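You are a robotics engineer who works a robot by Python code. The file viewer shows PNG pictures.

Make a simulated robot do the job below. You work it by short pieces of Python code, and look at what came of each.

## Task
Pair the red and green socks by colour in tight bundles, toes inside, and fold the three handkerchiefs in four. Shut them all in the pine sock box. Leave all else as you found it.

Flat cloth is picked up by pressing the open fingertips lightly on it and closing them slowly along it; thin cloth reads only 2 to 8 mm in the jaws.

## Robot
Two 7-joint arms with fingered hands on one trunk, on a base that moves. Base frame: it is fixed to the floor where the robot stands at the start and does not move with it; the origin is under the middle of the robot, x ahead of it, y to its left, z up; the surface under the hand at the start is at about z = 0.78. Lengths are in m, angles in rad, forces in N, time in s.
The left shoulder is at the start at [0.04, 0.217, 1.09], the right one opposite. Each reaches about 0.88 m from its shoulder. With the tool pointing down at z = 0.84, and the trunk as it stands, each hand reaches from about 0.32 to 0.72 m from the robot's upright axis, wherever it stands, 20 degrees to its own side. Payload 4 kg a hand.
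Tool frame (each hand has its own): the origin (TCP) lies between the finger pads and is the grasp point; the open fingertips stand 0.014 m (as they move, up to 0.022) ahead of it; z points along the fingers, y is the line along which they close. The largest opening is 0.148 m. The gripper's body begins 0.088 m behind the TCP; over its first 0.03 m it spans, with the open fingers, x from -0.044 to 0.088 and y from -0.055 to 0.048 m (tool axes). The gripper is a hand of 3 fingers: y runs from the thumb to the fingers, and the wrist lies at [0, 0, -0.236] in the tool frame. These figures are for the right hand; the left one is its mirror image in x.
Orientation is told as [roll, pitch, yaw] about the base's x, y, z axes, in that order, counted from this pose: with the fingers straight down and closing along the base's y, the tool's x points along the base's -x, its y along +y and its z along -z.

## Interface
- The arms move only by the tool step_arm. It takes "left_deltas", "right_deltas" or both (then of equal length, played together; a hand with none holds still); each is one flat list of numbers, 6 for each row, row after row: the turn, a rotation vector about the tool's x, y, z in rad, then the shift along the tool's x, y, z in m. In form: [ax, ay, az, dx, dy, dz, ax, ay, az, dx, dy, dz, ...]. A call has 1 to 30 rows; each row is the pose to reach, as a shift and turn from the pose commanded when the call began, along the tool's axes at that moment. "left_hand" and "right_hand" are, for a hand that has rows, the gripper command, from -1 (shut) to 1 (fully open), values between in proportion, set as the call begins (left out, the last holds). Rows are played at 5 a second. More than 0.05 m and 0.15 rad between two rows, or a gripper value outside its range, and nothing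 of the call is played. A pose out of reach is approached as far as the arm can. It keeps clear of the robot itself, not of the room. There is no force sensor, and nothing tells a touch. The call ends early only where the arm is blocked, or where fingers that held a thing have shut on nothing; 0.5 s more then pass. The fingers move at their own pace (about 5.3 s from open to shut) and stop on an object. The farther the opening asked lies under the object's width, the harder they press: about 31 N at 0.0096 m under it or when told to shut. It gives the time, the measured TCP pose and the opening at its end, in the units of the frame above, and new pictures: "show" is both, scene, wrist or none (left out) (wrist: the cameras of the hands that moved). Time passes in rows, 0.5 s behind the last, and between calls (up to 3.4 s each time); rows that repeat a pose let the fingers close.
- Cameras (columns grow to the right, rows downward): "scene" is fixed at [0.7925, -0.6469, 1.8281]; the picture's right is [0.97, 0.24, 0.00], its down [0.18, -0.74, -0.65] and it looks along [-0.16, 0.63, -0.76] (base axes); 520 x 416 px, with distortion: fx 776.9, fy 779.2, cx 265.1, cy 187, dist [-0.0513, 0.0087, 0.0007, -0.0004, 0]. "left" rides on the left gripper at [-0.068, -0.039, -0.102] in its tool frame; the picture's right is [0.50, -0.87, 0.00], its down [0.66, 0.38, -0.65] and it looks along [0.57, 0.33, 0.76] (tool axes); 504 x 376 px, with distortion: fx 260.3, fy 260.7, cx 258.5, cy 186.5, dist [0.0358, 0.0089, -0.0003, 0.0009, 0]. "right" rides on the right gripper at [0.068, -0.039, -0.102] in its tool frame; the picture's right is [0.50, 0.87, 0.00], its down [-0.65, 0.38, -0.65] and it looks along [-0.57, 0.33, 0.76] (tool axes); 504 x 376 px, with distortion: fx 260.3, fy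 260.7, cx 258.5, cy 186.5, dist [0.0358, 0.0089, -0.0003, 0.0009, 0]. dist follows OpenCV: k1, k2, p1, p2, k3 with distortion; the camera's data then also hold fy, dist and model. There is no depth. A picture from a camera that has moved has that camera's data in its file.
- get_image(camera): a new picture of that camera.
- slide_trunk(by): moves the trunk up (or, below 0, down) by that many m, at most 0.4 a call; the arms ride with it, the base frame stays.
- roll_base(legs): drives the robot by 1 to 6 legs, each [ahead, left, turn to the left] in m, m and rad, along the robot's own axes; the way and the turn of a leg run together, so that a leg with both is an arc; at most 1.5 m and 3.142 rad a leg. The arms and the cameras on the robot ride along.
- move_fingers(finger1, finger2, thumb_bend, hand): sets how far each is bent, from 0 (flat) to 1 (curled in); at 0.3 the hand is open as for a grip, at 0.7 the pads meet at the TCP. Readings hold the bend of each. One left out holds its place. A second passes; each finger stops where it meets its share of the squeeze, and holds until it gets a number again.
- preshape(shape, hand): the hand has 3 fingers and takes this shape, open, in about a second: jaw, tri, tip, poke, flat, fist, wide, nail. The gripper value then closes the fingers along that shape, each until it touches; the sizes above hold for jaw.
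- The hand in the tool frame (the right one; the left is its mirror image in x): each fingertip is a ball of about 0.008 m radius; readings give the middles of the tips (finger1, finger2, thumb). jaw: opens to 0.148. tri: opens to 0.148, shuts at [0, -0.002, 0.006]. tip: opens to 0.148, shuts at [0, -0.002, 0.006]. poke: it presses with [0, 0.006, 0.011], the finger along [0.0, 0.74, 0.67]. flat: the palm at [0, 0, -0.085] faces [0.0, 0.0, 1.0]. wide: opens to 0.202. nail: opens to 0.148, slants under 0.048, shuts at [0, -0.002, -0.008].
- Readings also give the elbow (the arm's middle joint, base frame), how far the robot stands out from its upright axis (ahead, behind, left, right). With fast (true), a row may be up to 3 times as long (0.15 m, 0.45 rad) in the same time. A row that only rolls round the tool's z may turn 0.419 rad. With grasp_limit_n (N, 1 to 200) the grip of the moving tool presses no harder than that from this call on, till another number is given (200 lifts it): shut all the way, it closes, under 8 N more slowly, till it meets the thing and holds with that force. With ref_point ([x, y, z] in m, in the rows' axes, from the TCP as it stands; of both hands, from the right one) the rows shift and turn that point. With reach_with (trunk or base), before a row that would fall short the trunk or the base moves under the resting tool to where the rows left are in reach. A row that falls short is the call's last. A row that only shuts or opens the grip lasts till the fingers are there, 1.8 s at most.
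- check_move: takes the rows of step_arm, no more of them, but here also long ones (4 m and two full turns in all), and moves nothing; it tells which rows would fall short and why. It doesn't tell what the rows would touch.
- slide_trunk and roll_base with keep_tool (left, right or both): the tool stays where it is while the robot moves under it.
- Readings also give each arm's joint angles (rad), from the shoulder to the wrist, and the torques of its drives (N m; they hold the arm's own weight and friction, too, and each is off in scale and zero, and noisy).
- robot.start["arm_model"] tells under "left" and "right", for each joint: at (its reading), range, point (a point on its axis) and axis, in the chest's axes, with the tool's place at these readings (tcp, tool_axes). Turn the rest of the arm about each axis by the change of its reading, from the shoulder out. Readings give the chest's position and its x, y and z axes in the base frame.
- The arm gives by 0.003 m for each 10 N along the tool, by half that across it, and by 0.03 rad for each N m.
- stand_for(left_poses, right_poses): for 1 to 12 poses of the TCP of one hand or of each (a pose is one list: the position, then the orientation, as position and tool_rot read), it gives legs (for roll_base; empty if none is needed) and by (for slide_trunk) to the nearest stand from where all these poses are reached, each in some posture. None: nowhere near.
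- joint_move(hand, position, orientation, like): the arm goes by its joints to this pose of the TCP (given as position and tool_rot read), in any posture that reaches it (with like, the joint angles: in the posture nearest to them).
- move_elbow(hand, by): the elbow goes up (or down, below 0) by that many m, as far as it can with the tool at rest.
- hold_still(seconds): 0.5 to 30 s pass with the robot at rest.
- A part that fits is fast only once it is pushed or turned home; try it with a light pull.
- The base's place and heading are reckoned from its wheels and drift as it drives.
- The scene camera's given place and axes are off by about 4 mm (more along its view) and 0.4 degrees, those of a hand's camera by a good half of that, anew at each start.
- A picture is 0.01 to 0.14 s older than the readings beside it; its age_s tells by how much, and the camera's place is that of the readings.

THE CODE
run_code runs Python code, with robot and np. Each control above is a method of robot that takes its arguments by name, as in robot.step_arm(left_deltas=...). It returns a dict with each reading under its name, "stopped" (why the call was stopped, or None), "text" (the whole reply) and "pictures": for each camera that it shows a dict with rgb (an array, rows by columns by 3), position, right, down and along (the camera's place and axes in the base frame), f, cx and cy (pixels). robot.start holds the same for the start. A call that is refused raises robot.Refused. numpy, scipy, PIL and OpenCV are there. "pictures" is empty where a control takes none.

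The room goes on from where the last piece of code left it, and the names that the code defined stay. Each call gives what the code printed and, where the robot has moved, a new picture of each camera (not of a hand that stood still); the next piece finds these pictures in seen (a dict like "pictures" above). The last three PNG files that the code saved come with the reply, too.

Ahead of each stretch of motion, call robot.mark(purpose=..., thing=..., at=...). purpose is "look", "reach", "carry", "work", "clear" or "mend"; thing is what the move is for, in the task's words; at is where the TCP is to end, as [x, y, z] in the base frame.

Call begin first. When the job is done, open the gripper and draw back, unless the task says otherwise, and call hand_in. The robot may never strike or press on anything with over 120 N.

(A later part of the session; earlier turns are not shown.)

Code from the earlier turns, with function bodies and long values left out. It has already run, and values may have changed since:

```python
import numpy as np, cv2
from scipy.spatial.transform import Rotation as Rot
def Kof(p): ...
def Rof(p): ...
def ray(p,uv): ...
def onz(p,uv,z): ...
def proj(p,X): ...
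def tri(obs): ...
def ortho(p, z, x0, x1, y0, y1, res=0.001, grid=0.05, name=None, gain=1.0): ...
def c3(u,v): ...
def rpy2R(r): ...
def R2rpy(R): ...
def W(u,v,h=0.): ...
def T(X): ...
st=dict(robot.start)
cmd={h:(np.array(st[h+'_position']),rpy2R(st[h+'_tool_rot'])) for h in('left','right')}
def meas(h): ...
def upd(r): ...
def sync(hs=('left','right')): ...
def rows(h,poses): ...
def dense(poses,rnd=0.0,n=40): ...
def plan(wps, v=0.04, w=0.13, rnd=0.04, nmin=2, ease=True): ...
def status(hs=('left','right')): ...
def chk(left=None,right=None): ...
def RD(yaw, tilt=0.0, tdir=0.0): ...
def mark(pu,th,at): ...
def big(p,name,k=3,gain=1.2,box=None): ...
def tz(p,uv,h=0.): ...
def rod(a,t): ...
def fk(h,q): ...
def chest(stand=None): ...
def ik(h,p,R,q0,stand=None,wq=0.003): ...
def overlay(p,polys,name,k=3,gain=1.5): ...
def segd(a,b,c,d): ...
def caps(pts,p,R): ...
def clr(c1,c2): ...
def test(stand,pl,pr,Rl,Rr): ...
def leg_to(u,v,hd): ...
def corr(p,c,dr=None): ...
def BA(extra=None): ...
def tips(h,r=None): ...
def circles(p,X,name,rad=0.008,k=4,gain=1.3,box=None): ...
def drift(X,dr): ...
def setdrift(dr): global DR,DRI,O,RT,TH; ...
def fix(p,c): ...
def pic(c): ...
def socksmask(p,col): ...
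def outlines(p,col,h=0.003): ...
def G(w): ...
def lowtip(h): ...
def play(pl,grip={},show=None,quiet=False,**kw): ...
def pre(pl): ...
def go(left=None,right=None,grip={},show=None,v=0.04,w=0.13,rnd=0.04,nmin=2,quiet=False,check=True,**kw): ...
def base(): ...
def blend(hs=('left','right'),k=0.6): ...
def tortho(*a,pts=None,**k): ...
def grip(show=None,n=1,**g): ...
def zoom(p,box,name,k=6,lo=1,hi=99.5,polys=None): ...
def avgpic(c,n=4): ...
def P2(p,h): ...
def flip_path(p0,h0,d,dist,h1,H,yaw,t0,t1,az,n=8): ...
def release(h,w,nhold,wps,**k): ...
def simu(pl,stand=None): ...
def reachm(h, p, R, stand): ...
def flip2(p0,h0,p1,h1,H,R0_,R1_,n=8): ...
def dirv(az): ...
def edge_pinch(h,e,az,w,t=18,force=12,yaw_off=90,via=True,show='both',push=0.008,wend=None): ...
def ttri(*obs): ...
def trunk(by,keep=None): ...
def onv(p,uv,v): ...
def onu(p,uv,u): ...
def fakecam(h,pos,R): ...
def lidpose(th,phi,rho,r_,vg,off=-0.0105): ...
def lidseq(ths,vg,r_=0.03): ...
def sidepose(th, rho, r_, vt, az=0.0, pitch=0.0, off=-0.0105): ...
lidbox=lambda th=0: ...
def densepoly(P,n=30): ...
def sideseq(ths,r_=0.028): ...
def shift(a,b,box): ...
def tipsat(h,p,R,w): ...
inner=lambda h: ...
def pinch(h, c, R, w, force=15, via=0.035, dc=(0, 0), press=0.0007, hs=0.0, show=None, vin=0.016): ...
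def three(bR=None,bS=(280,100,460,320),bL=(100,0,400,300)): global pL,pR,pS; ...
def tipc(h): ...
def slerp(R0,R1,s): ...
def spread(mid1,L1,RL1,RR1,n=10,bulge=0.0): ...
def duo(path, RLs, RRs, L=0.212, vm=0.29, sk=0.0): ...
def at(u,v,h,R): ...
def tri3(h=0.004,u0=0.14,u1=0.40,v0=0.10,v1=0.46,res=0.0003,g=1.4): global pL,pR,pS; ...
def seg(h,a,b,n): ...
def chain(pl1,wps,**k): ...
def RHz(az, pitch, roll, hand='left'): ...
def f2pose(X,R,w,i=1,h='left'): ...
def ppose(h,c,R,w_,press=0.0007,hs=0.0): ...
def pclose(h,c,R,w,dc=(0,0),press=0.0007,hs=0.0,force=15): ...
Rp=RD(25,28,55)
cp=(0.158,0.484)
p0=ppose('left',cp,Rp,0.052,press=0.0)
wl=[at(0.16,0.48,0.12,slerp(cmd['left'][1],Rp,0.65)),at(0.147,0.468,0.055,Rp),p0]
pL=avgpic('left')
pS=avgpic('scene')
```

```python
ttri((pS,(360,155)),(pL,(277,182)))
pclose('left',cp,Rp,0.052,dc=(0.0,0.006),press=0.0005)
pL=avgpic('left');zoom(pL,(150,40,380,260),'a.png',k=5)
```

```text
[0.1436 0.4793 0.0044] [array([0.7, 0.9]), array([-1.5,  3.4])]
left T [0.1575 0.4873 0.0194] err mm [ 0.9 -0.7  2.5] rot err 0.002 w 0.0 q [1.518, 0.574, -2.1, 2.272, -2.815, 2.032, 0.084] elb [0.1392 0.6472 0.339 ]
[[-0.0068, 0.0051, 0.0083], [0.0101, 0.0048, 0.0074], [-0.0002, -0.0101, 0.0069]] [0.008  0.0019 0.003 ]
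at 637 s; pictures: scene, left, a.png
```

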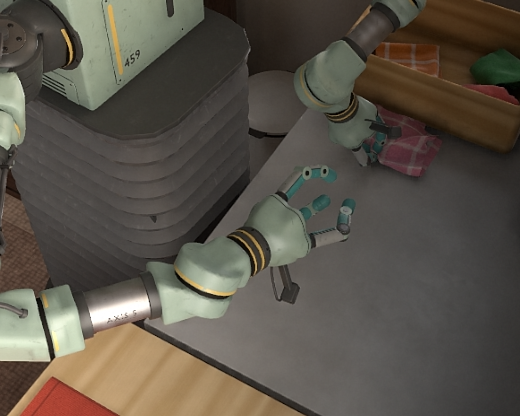

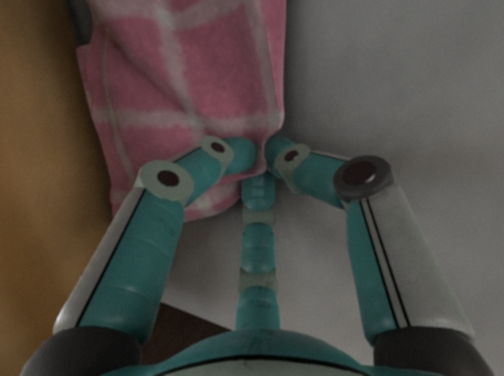

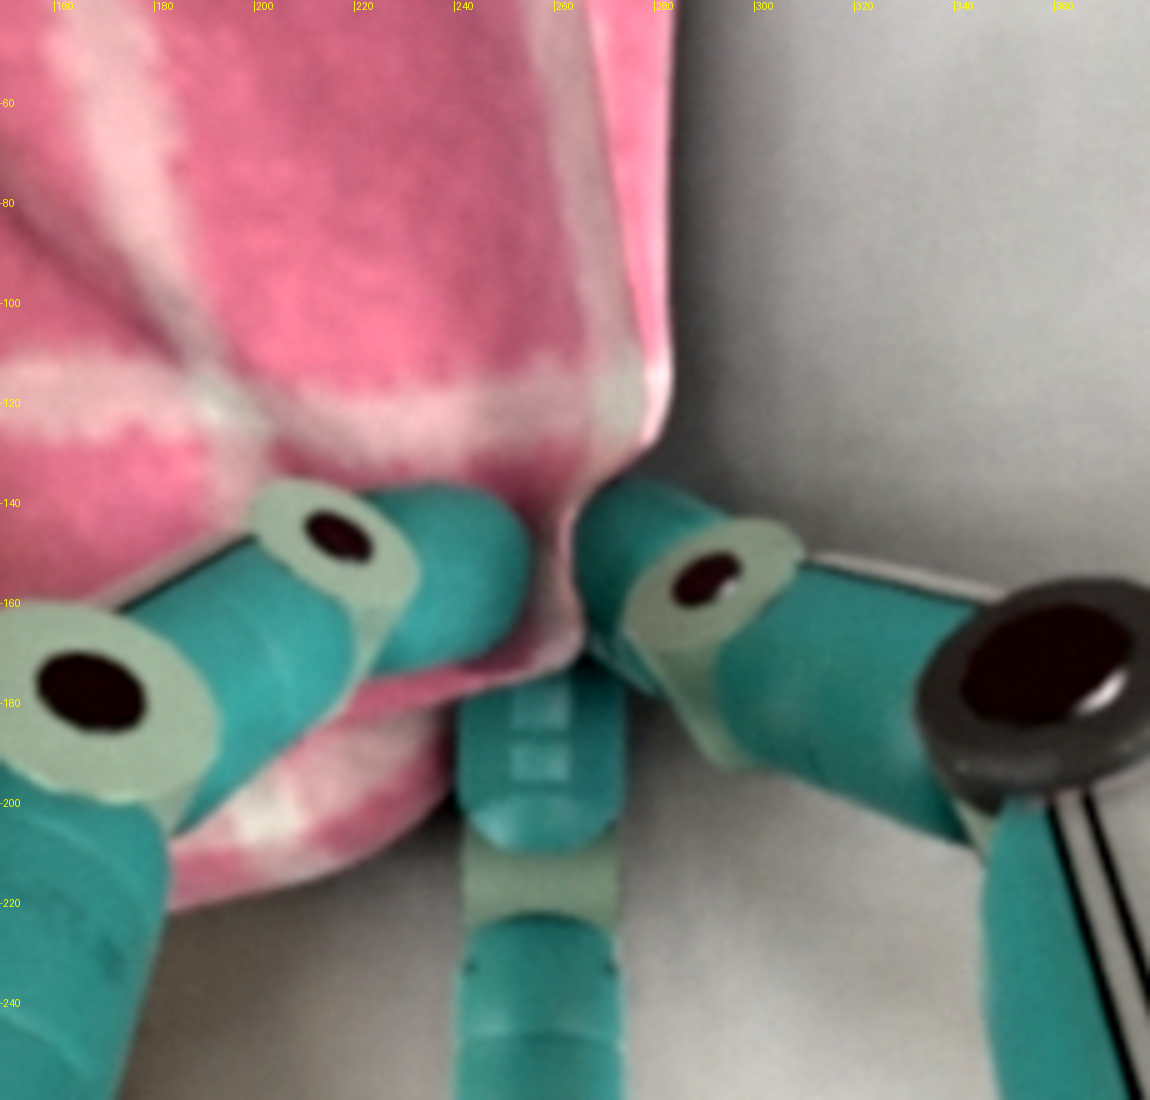

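```python
wl=[at(0.158,0.487,0.05,Rp),at(0.17,0.49,0.12,RD(28,18,55)),at(0.18,0.485,0.19,RD(34,8,55)),at(0.185,0.48,0.25,RD(40,3,55))]
mark('mend','pink handkerchief',wl[-1][0])
go(left=wl,v=0.018,rnd=0.03)
print(st['left_fingertips'])
pR=avgpic('right');pL=avgpic('left');pS=avgpic('scene')
zoom(pR,(220,0,420,160),'a.png',k=5,lo=1,hi=80)
zoom(pS,(330,30,460,180),'b.png',k=7,lo=1,hi=99)
zoom(pL,(130,0,400,260),'c.png',k=4)
```

```text
left T [0.1851 0.4796 0.257 ] err mm [ 0.3 -0.2  1. ] rot err 0.005 w 0.0 q [1.904, 0.846, -1.604, 2.072, -2.019, 2.082, -0.264] elb [0.0761 0.7301 0.457 ]
[[-0.0075, 0.0064, 0.0093], [0.009, 0.0052, 0.0086], [-0.0002, -0.0101, 0.0069]]
at 642 s; pictures: scene, left, a.png, b.png, c.png
```

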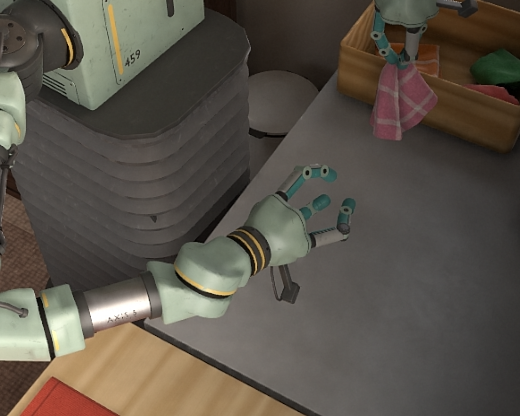

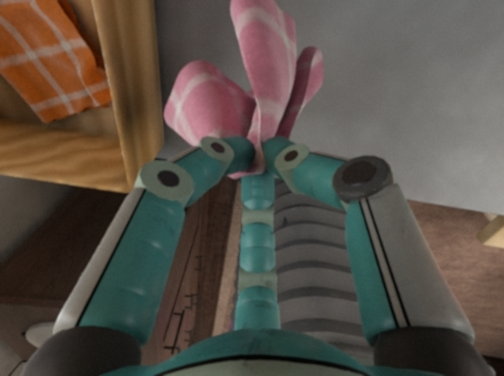

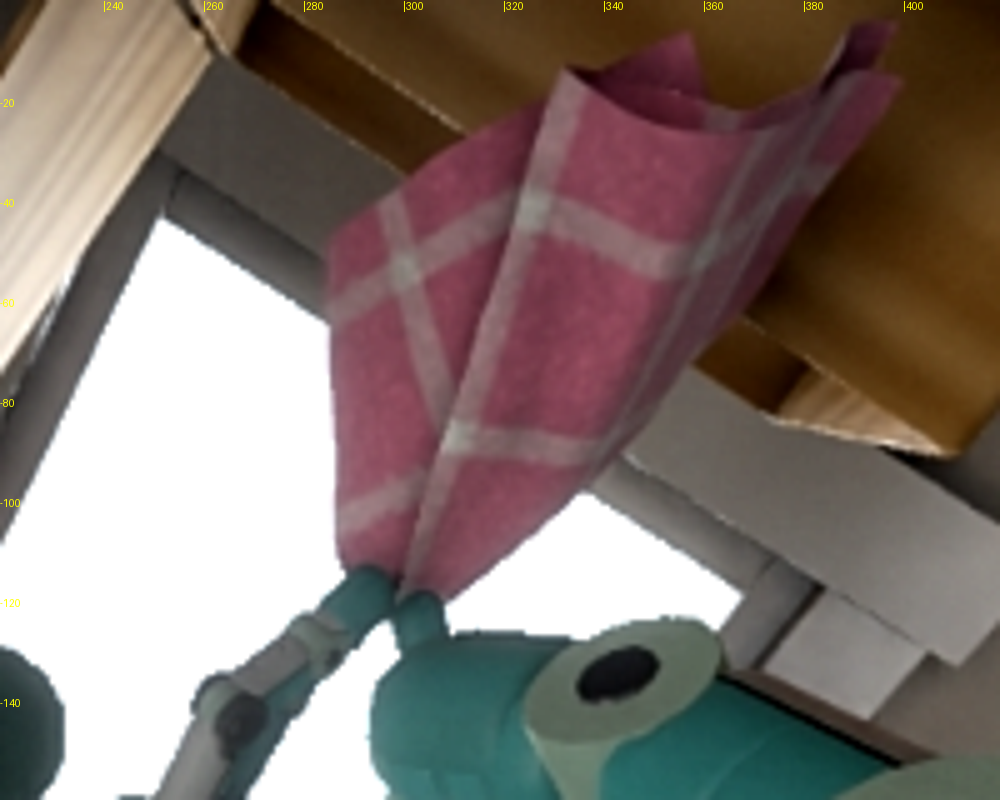

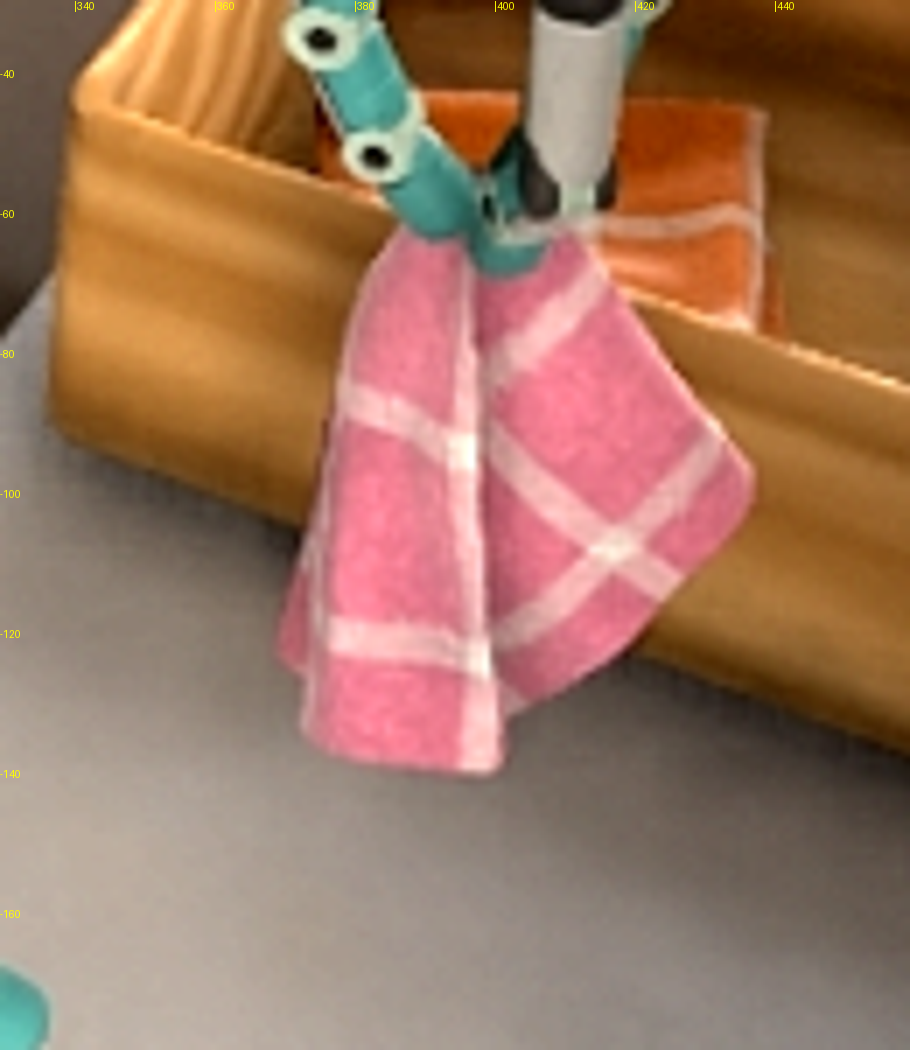

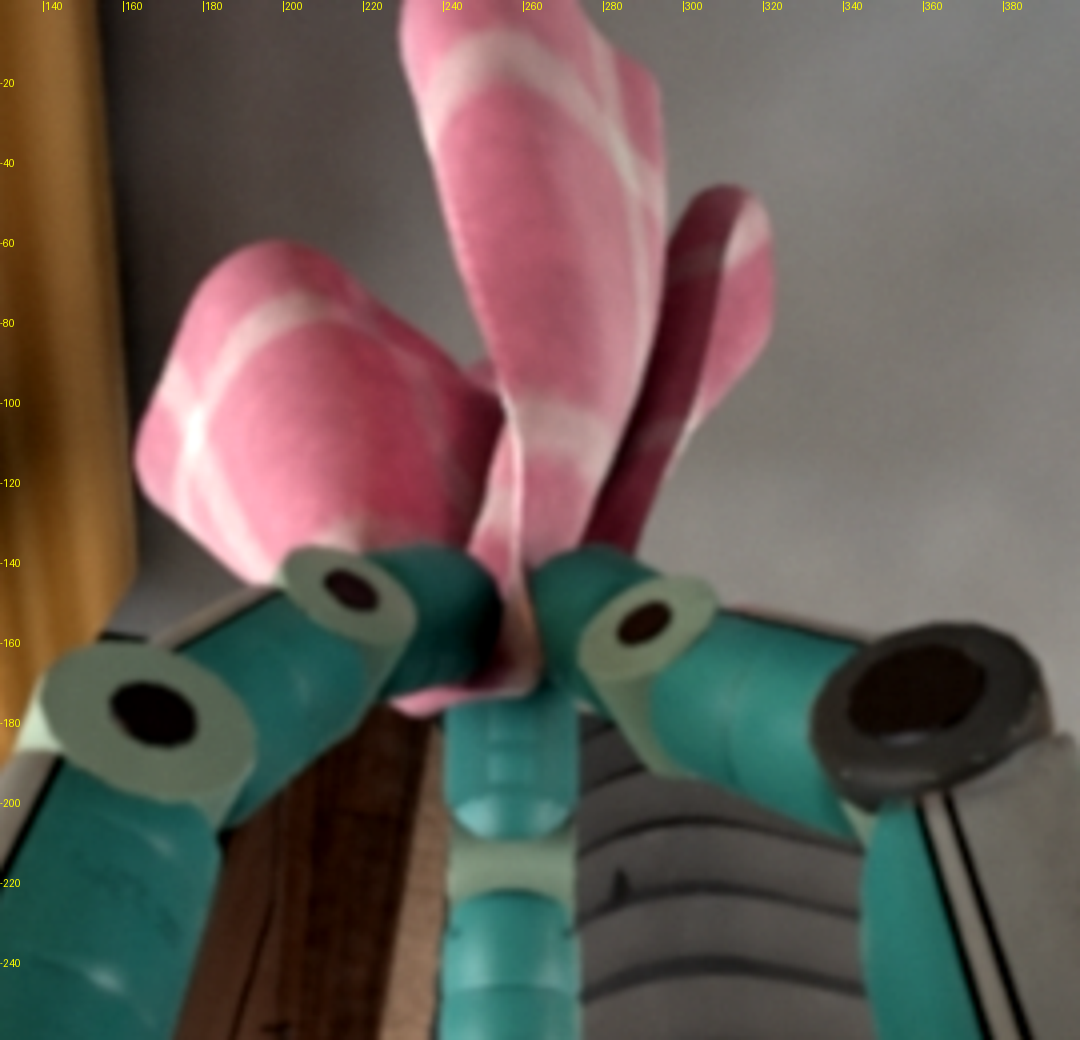

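```python
A_=T(tipc('left'));print(A_)
for o in ([(pS,(437,97)),(pR,(285,47))],[(pS,(400,139)),(pR,(332,13)),(pL,(313,47))],[(pS,(370,123)),(pR,(399,15))],[(pS,(374,134)),(pR,(362,25))]):
    X=ttri(*o);print('  rel',np.round(X-A_,3),round(np.degrees(np.arctan2(*(X-A_)[1::-1]))))
def onsphere(p,uv,C,r):
    a=W(*tz(p,uv,0.0));o=p['position'];d=(a-o)/np.linalg.norm(a-o);c=W(*C)
    b=d@(o-c);disc=b*b-((o-c)@(o-c)-r*r);return T(o+d*(-b+np.sqrt(disc)))
for uv in ((165,112),(197,60)):
    X=onsphere(pL,uv,A_,0.128);print(X,np.round(X-A_,3))
X=onsphere(pL,(250,91),A_,0.175);print(X,np.round(X-A_,3),proj(pR,W(*X)))
```

```text
[0.185 0.48  0.25 ]
[0.2531 0.5094 0.175 ] [array([1.1, 0.8]), array([0.9, 1.3])]
  rel [ 0.068  0.029 -0.075] 23
[0.2214 0.4448 0.1199] [array([ 0.6, -0.2]), array([-0.1, -0.8]), array([0.1, 1.9])]
  rel [ 0.036 -0.035 -0.13 ] -44
[0.1448 0.4986 0.0736] [array([-0.6, -0.2]), array([-0.6, -0.6])]
  rel [-0.04   0.019 -0.176] 155
[0.1808 0.4356 0.1165] [array([1.8, 1. ]), array([1.9, 2.5])]
  rel [-0.004 -0.044 -0.133] -95
[0.1579 0.5582 0.1524] [-0.027  0.078 -0.098]
[0.1993 0.536  0.1358] [ 0.014  0.056 -0.114]
[0.1632 0.4911 0.0767] [-0.022  0.011 -0.173] [386.9562   7.9263]
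at 642 s; pictures: none, as the robot has not moved
```

```python
RBs=RD(50,8,85)
wl=[at(0.16,0.55,0.24,RD(50,3,70)),at(0.15,0.62,0.222,RD(54,4,85)),at(0.151,0.70,0.168,RD(54,6,85)),at(0.156,0.768,0.078,RD(52,7,85)),at(0.163,0.806,0.037,RBs)]
pl=plan({'left':wl},v=0.02,w=0.1,rnd=0.04);ok=pre(pl);print(ok)
if ok:
    mark('carry','pink handkerchief',wl[-1][0]);play(pl)
    pL=avgpic('left');pS=avgpic('scene')
    tortho(pL,0.026,0.0,0.32,0.60,0.90,0.0003,0.02,'a.png',1.6);zoom(pS,(340,0,520,120),'b.png',k=6)
```

```text
True
left T [0.1625 0.8065 0.0439] err mm [-0.   1.4  1. ] rot err 0.004 w 0.0 q [1.578, 1.466, -1.901, 1.785, -2.238, 1.548, -0.695] elb [-0.0977  0.8511  0.362 ]
at 648 s; pictures: scene, left, a.png, b.png
```

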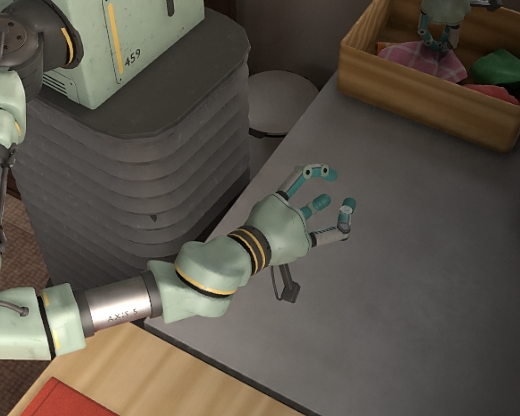

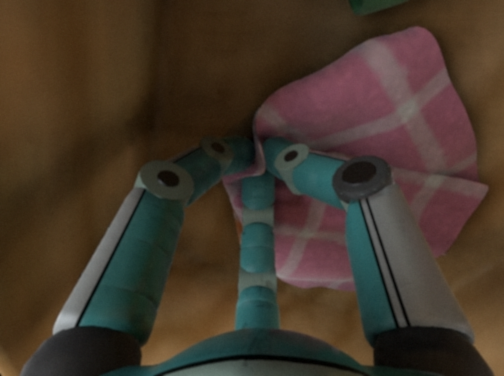

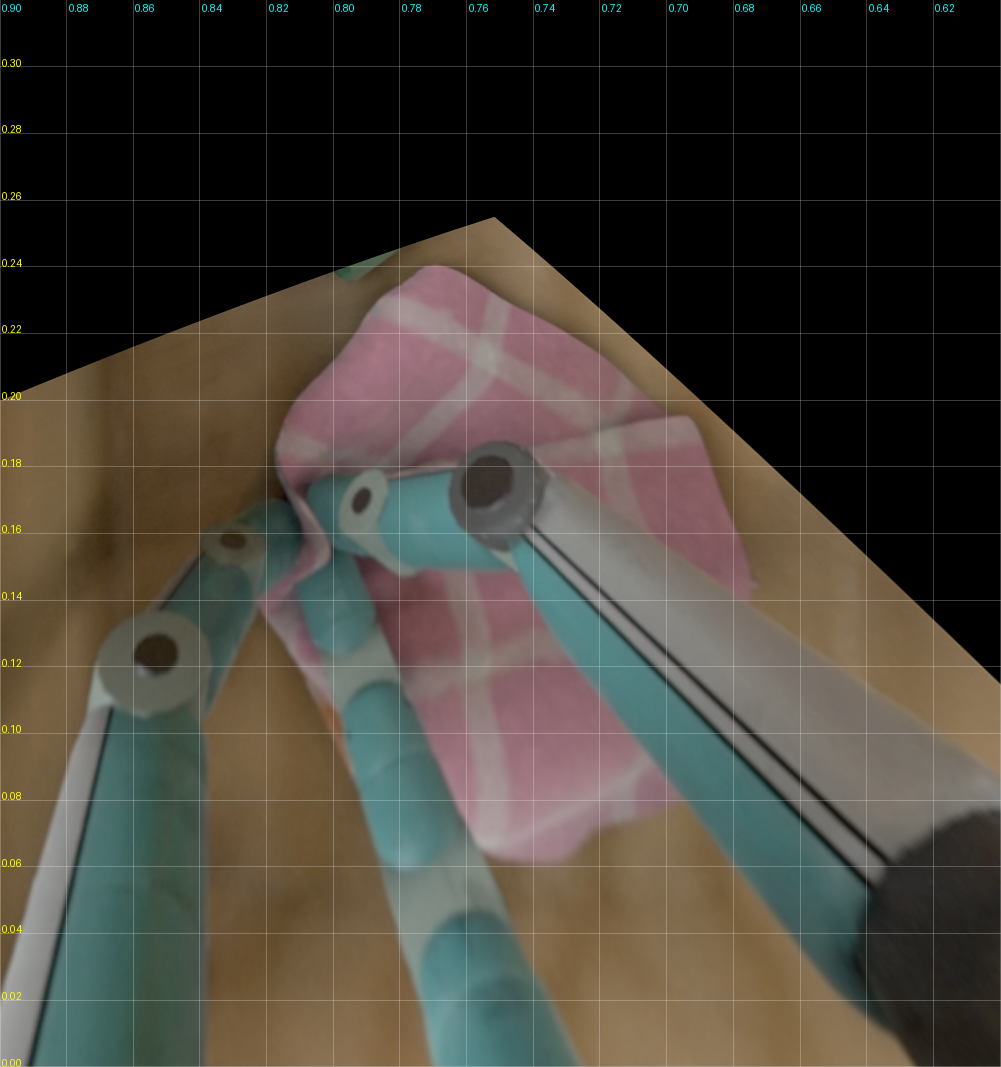

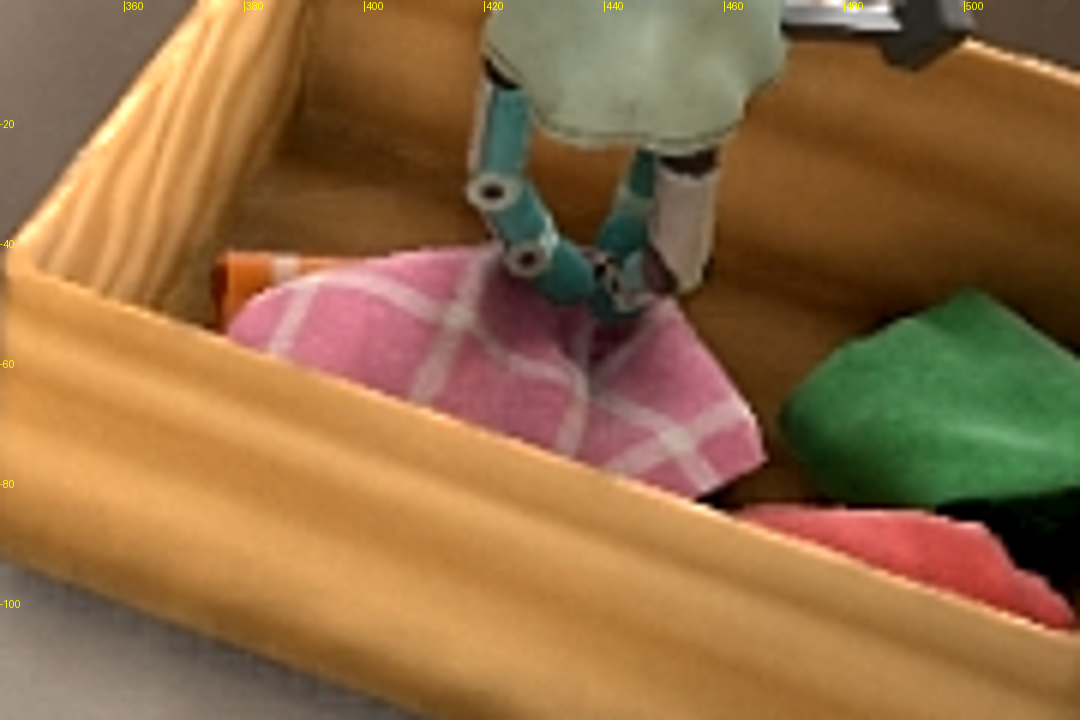

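```python
RLk=RD(-75,8,-70)
wl=[at(0.158,0.785,0.10,RD(50,6,85)),at(0.155,0.755,0.18,RD(48,3,85)),at(0.158,0.735,0.26,RD(40)),at(0.17,0.66,0.335,RD(10)),at(0.20,0.53,0.36,RD(-40,5,-70)),at(0.235,0.40,0.365,RLk)]
pl=plan({'left':wl},v=0.028,w=0.13,rnd=0.05);ok=pre(pl);print(ok,len(pl['left']))
if ok:
    mark('mend','pink handkerchief',wl[-1][0]);play(pl)
    pR=avgpic('right');pL=avgpic('left');pS=avgpic('scene')
    zoom(pR,(150,0,380,220),'a.png',k=5,lo=1,hi=80)
    zoom(pS,(350,10,490,180),'b.png',k=6,lo=1,hi=99)
    zoom(pL,(130,0,400,260),'c.png',k=4)
```

```text
True 26
left T [0.2348 0.4005 0.3716] err mm [ 0.  -0.3  0.7] rot err 0.004 w 0.0 q [2.04, 0.644, -1.518, 1.695, -1.861, 2.101, -2.393] elb [0.0975 0.6697 0.514 ]
at 655 s; pictures: scene, left, a.png, b.png, c.png
```

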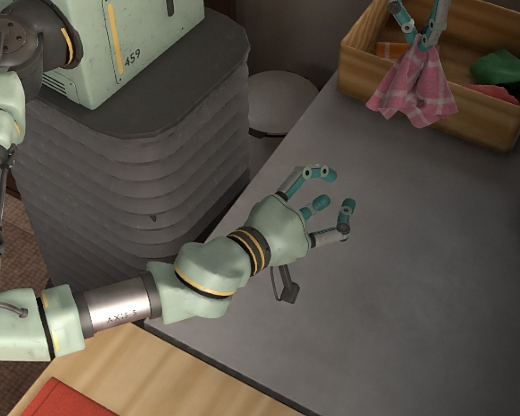

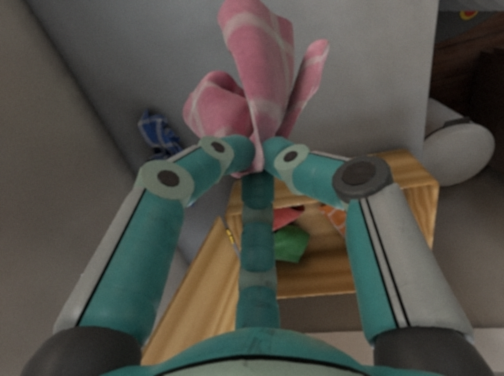

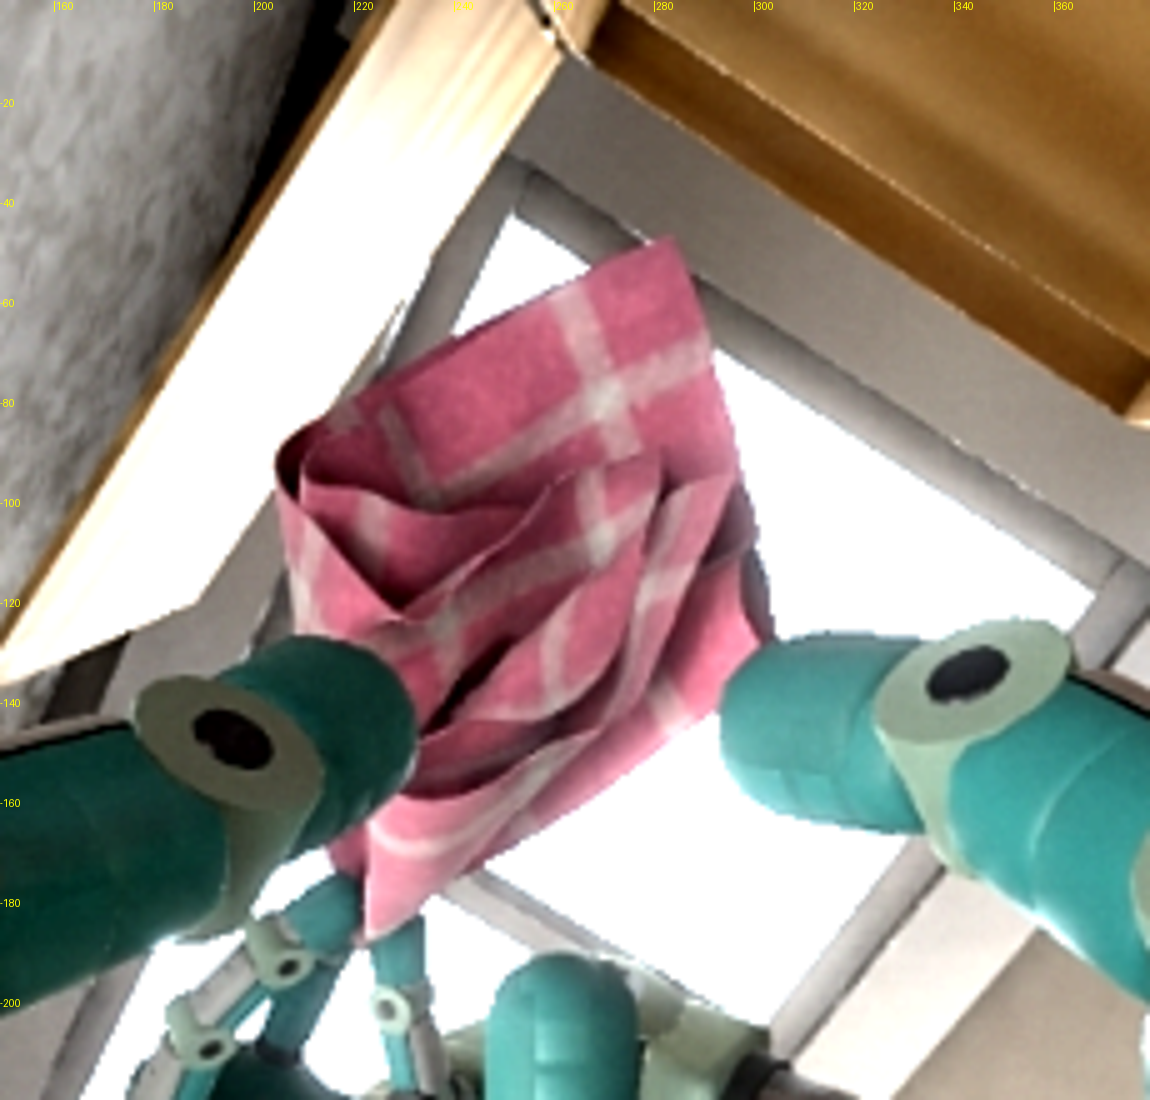

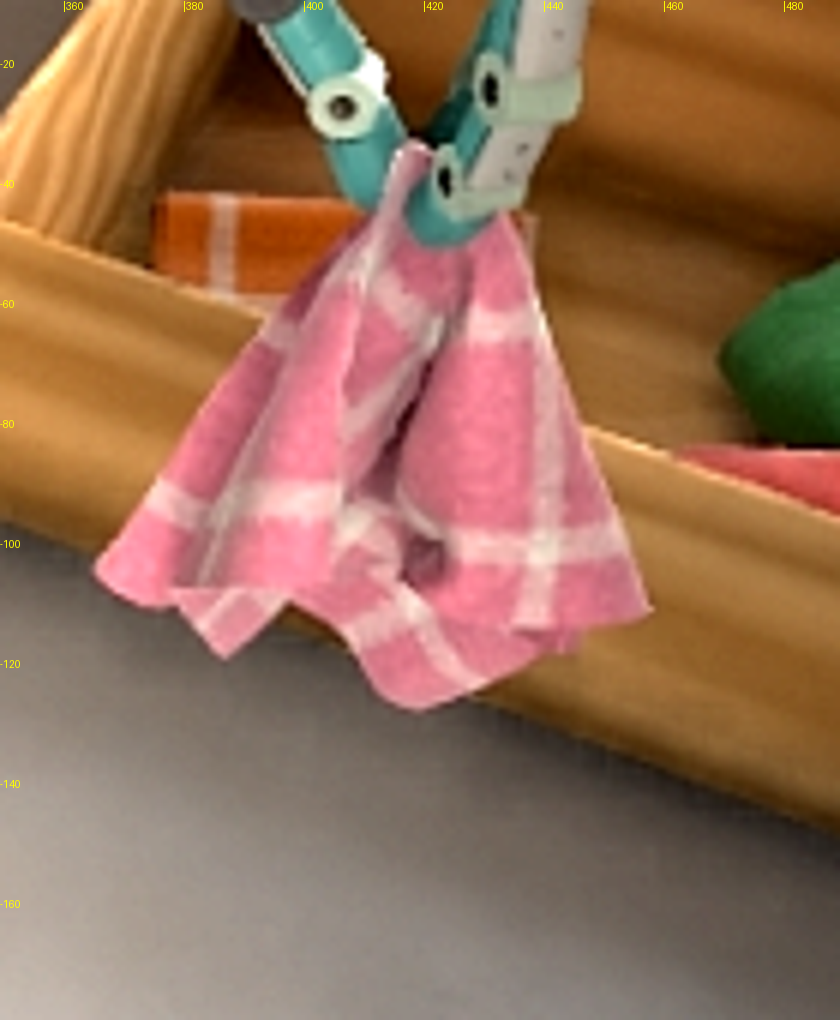

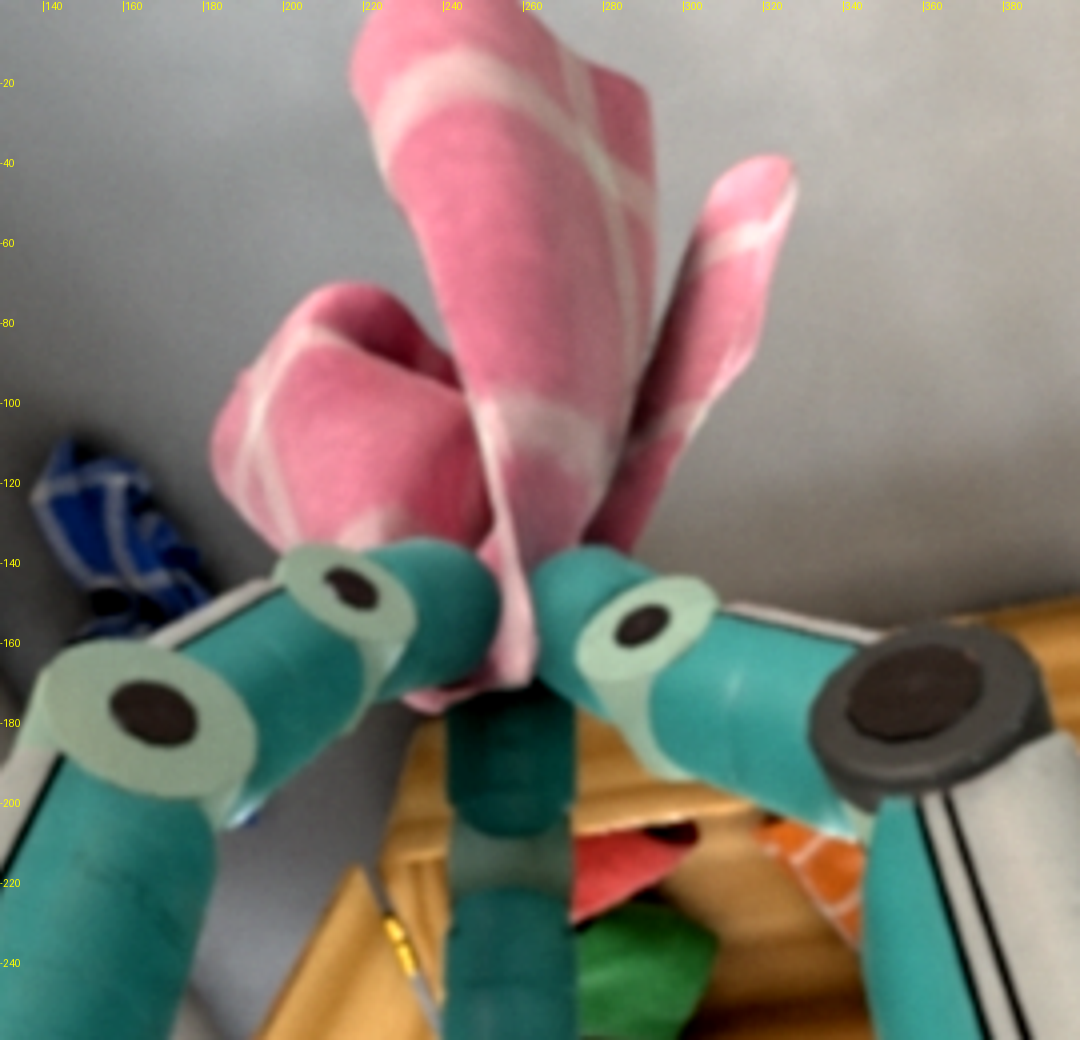

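```python
A_=T(tipc('left'));print(A_)
X=ttri((pS,(365,104)),(pL,(326,41)));print(np.round(X-A_,3),proj(pR,W(*X)))
X1=ttri((pS,(376,91)),(pL,(322,57)));print(np.round(X1-A_,3),proj(pR,W(*X1)))
X2=ttri((pS,(373,110)),(pL,(311,45)));print(np.round(X2-A_,3),proj(pR,W(*X2)))
X3=ttri((pS,(378,107)),(pL,(291,24)));print(np.round(X3-A_,3),proj(pR,W(*X3)))
X4=ttri((pS,(386,119)),(pR,(296,94)));print(np.round(X4-A_,3),proj(pL,W(*X4)))
X4=ttri((pS,(386,119)),(pR,(283,47)));print(np.round(X4-A_,3),proj(pL,W(*X4)))
```

```text
[0.235 0.4   0.365]
[0.1812 0.3663 0.2441] [array([1. , 0.2]), array([ 1.9, -1.2])]
[-0.054 -0.034 -0.121] [301.7406 135.8121]
[0.1904 0.3731 0.2699] [array([-0.7, -0.1]), array([-1.5,  0.9])]
[-0.045 -0.027 -0.095] [283.1923 148.6446]
[0.1935 0.3672 0.2372] [array([0.2, 0. ]), array([ 0.4, -0.3])]
[-0.041 -0.033 -0.128] [296.0404 124.7608]
[0.207  0.3478 0.2658] [array([0.2, 0. ]), array([ 0.3, -0.2])]
[-0.028 -0.052 -0.099] [271.2557 144.2763]
[0.2103 0.3848 0.2113] [array([0.2, 0.1]), array([0.2, 0.3])]
[-0.025 -0.015 -0.154] [293.6585  67.5221]
[0.2272 0.3979 0.1875] [array([11.8,  9.7]), array([12.4, 18.8])]
[-0.008 -0.002 -0.177] [279.3668  80.7234]
at 655 s; pictures: none, as the robot has not moved
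```

```python
rel=Rot.from_euler('z',np.radians(35)).apply(X-A_);Xn=A_+rel;print(Xn)
RRk=RHz(70,14,0,'right')
dz=T(W(0,0,0)+RRk[:,2]);print(dz)
pr=at(*(Xn-0.055*dz+np.array([0,0,0.004])),RRk)
mark('mend','pink handkerchief',pr[0])
go(left=at(*A_,RD(-40,8,-35)),right=pr,v=0.02,w=0.1,grip={'right':G(0.034)})
pR=avgpic('right');pL=avgpic('left');pS=avgpic('scene')
zoom(pR,(130,0,380,250),'a.png',k=4,lo=1,hi=80)
zoom(pS,(340,10,480,180),'b.png',k=6,lo=1,hi=99)
zoom(pL,(170,0,420,200),'c.png',k=4)
```

```text
[0.2103 0.3416 0.2441]
[ 0.3319  0.9118 -0.2419]
left T [0.2334 0.4006 0.3719] err mm [-0.8  0.4  1. ] rot err 0.005 w 0.0 q [2.04, 0.628, -1.494, 1.749, -1.955, 2.149, -1.756] elb [0.0989 0.6649 0.516 ]
right T [0.19   0.2863 0.2631] err mm [0.  0.4 0.2] rot err 0.002 w 0.0345 q [1.731, 0.742, -1.997, 2.25, -0.415, -0.237, 0.476] elb [ 0.0379 -0.1833  0.406 ]
at 658 s; pictures: scene, right, left, a.png, b.png, c.png
```

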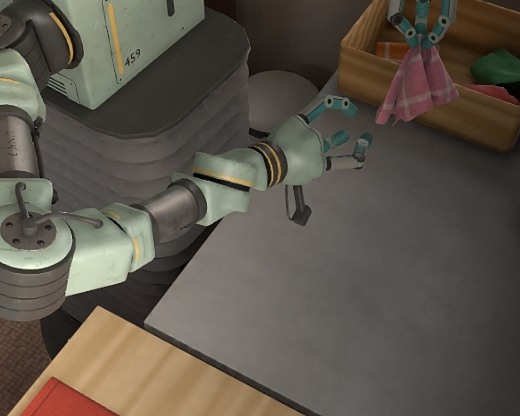

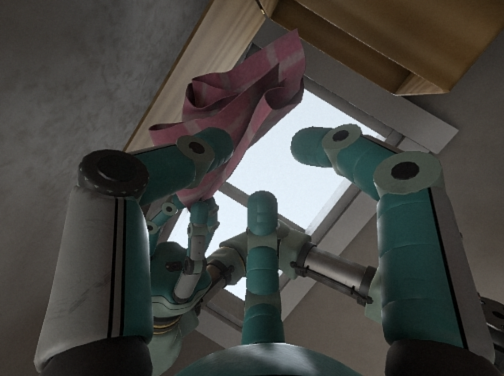

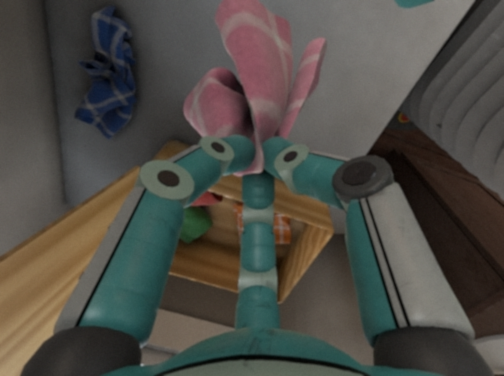

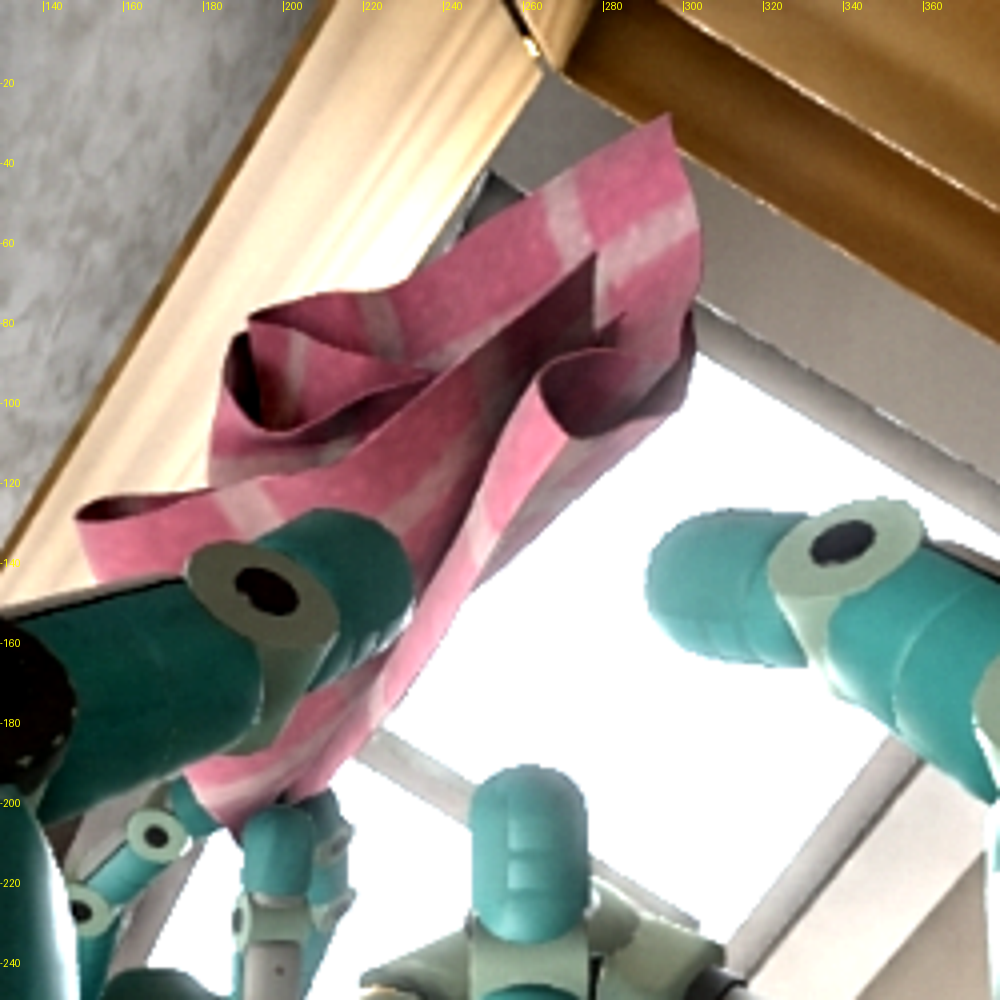

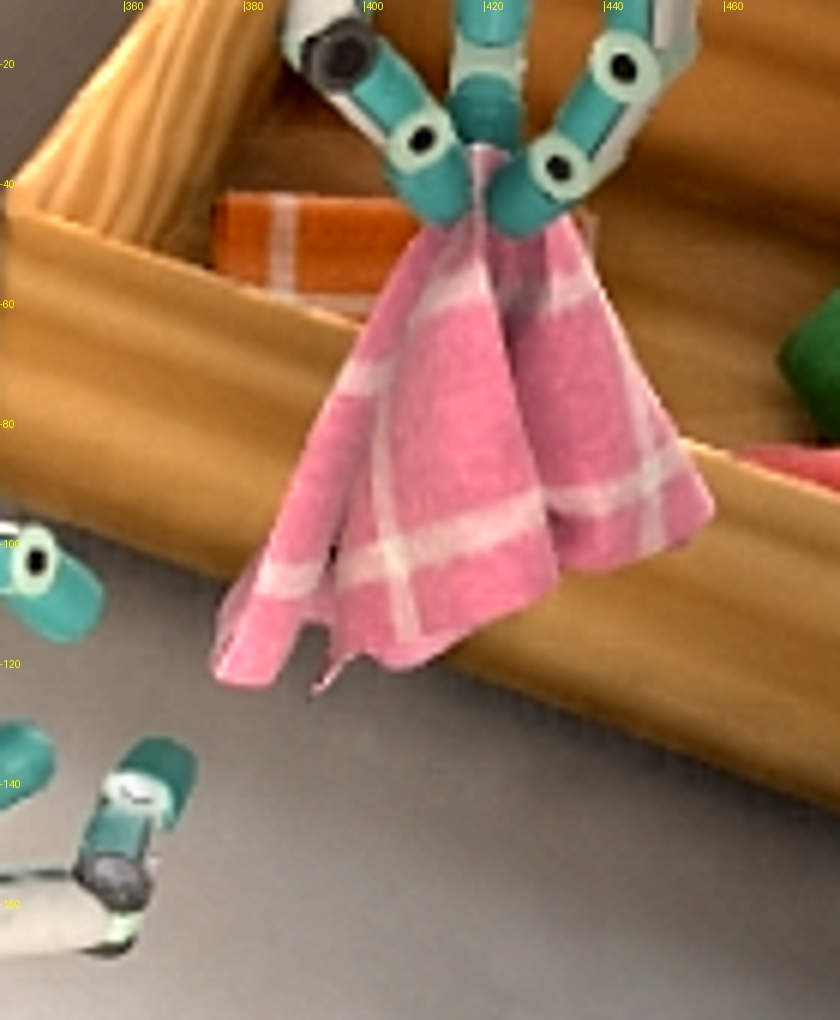

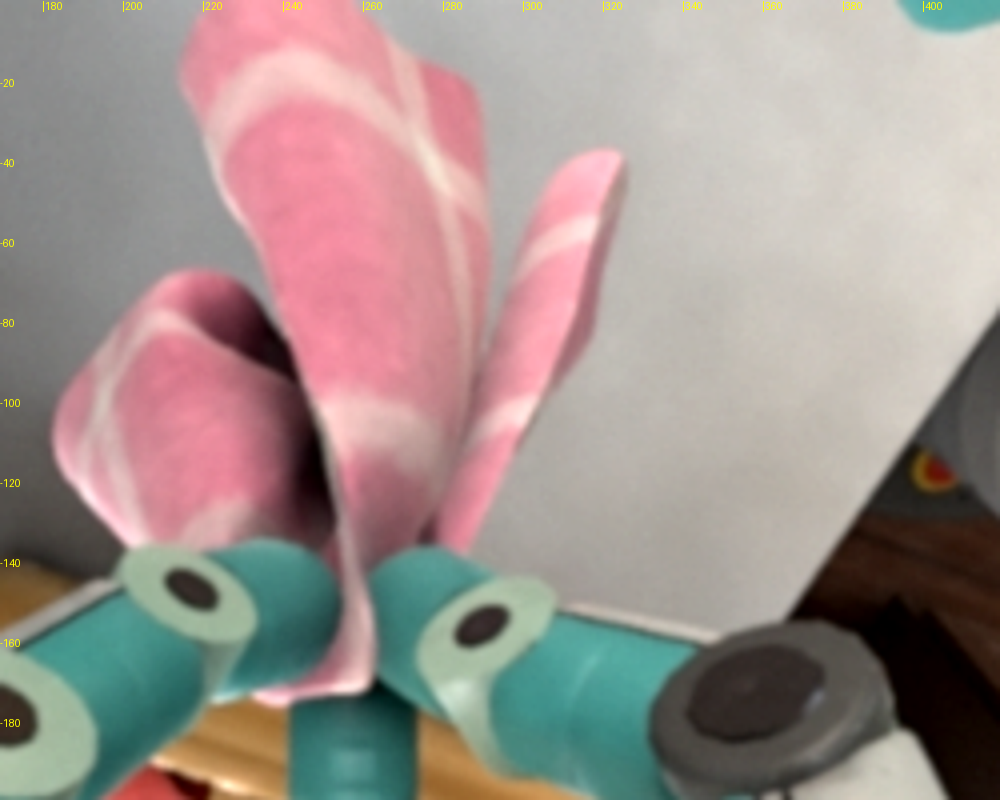

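```python
Xa=ttri((pR,(264,97)),(pS,(383,123)),(pL,(312,39)))
Xb=ttri((pR,(275,108)),(pS,(375,120)),(pL,(325,40)))
Xc=ttri((pR,(300,98)),(pL,(318,86)))
Xd=ttri((pR,(251,130)),(pS,(387,106)),(pL,(306,60)))
Xe=ttri((pS,(404,121)),(pL,(289,22)));print(proj(pR,W(*Xe)))
Xf=ttri((pS,(391,125)),(pR,(278,62)))
print(T(tips('right')))
```

```text
[0.2173 0.3475 0.2363] [array([-3.2, -0.2]), array([-0.7,  1.1]), array([0.8, 3.1])]
[0.2067 0.3445 0.2386] [array([-3. ,  0.5]), array([0.1, 1.6]), array([1.9, 3.6])]
[0.1952 0.378  0.2247] [array([-0., -0.]), array([0., 0.])]
[0.2167 0.3592 0.2615] [array([-3.2, -1.5]), array([0.1, 0.7]), array([3.2, 3. ])]
[0.246  0.342  0.2626] [array([-3. , -0.6]), array([-6.2, -0.7])]
[205.0203 110.357 ]
[0.2222 0.3762 0.2117] [array([0.1, 0.1]), array([0.2, 0.3])]
[[0.1792 0.2906 0.2405]
 [0.1815 0.3009 0.2829]
 [0.2161 0.283  0.262 ]]
at 658 s; pictures: none, as the robot has not moved
```

```python
RRk2=RHz(84,14,0,'right')
pg=at(0.2025,0.365,0.247,RRk2)
mark('mend','pink handkerchief',pg[0])
go(right=[at(0.200,0.325,0.252,RRk2),pg],v=0.014,w=0.08,rnd=0.015,grip={'right':G(0.031)})
pR=avgpic('right');pL=avgpic('left');pS=avgpic('scene')
zoom(pR,(130,30,380,250),'a.png',k=4,lo=1,hi=80)
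zoom(pS,(340,50,460,160),'b.png',k=8,lo=1,hi=99)
zoom(pL,(220,0,420,160),'c.png',k=5)
```

```text
right T [0.202  0.3605 0.2488] err mm [0.5 1.2 0.3] rot err 0.006 w 0.029 q [1.539, 0.55, -1.77, 1.963, -0.567, 0.147, 0.353] elb [ 0.0829 -0.1258  0.356 ]
at 661 s; pictures: scene, right, a.png, b.png, c.png
```

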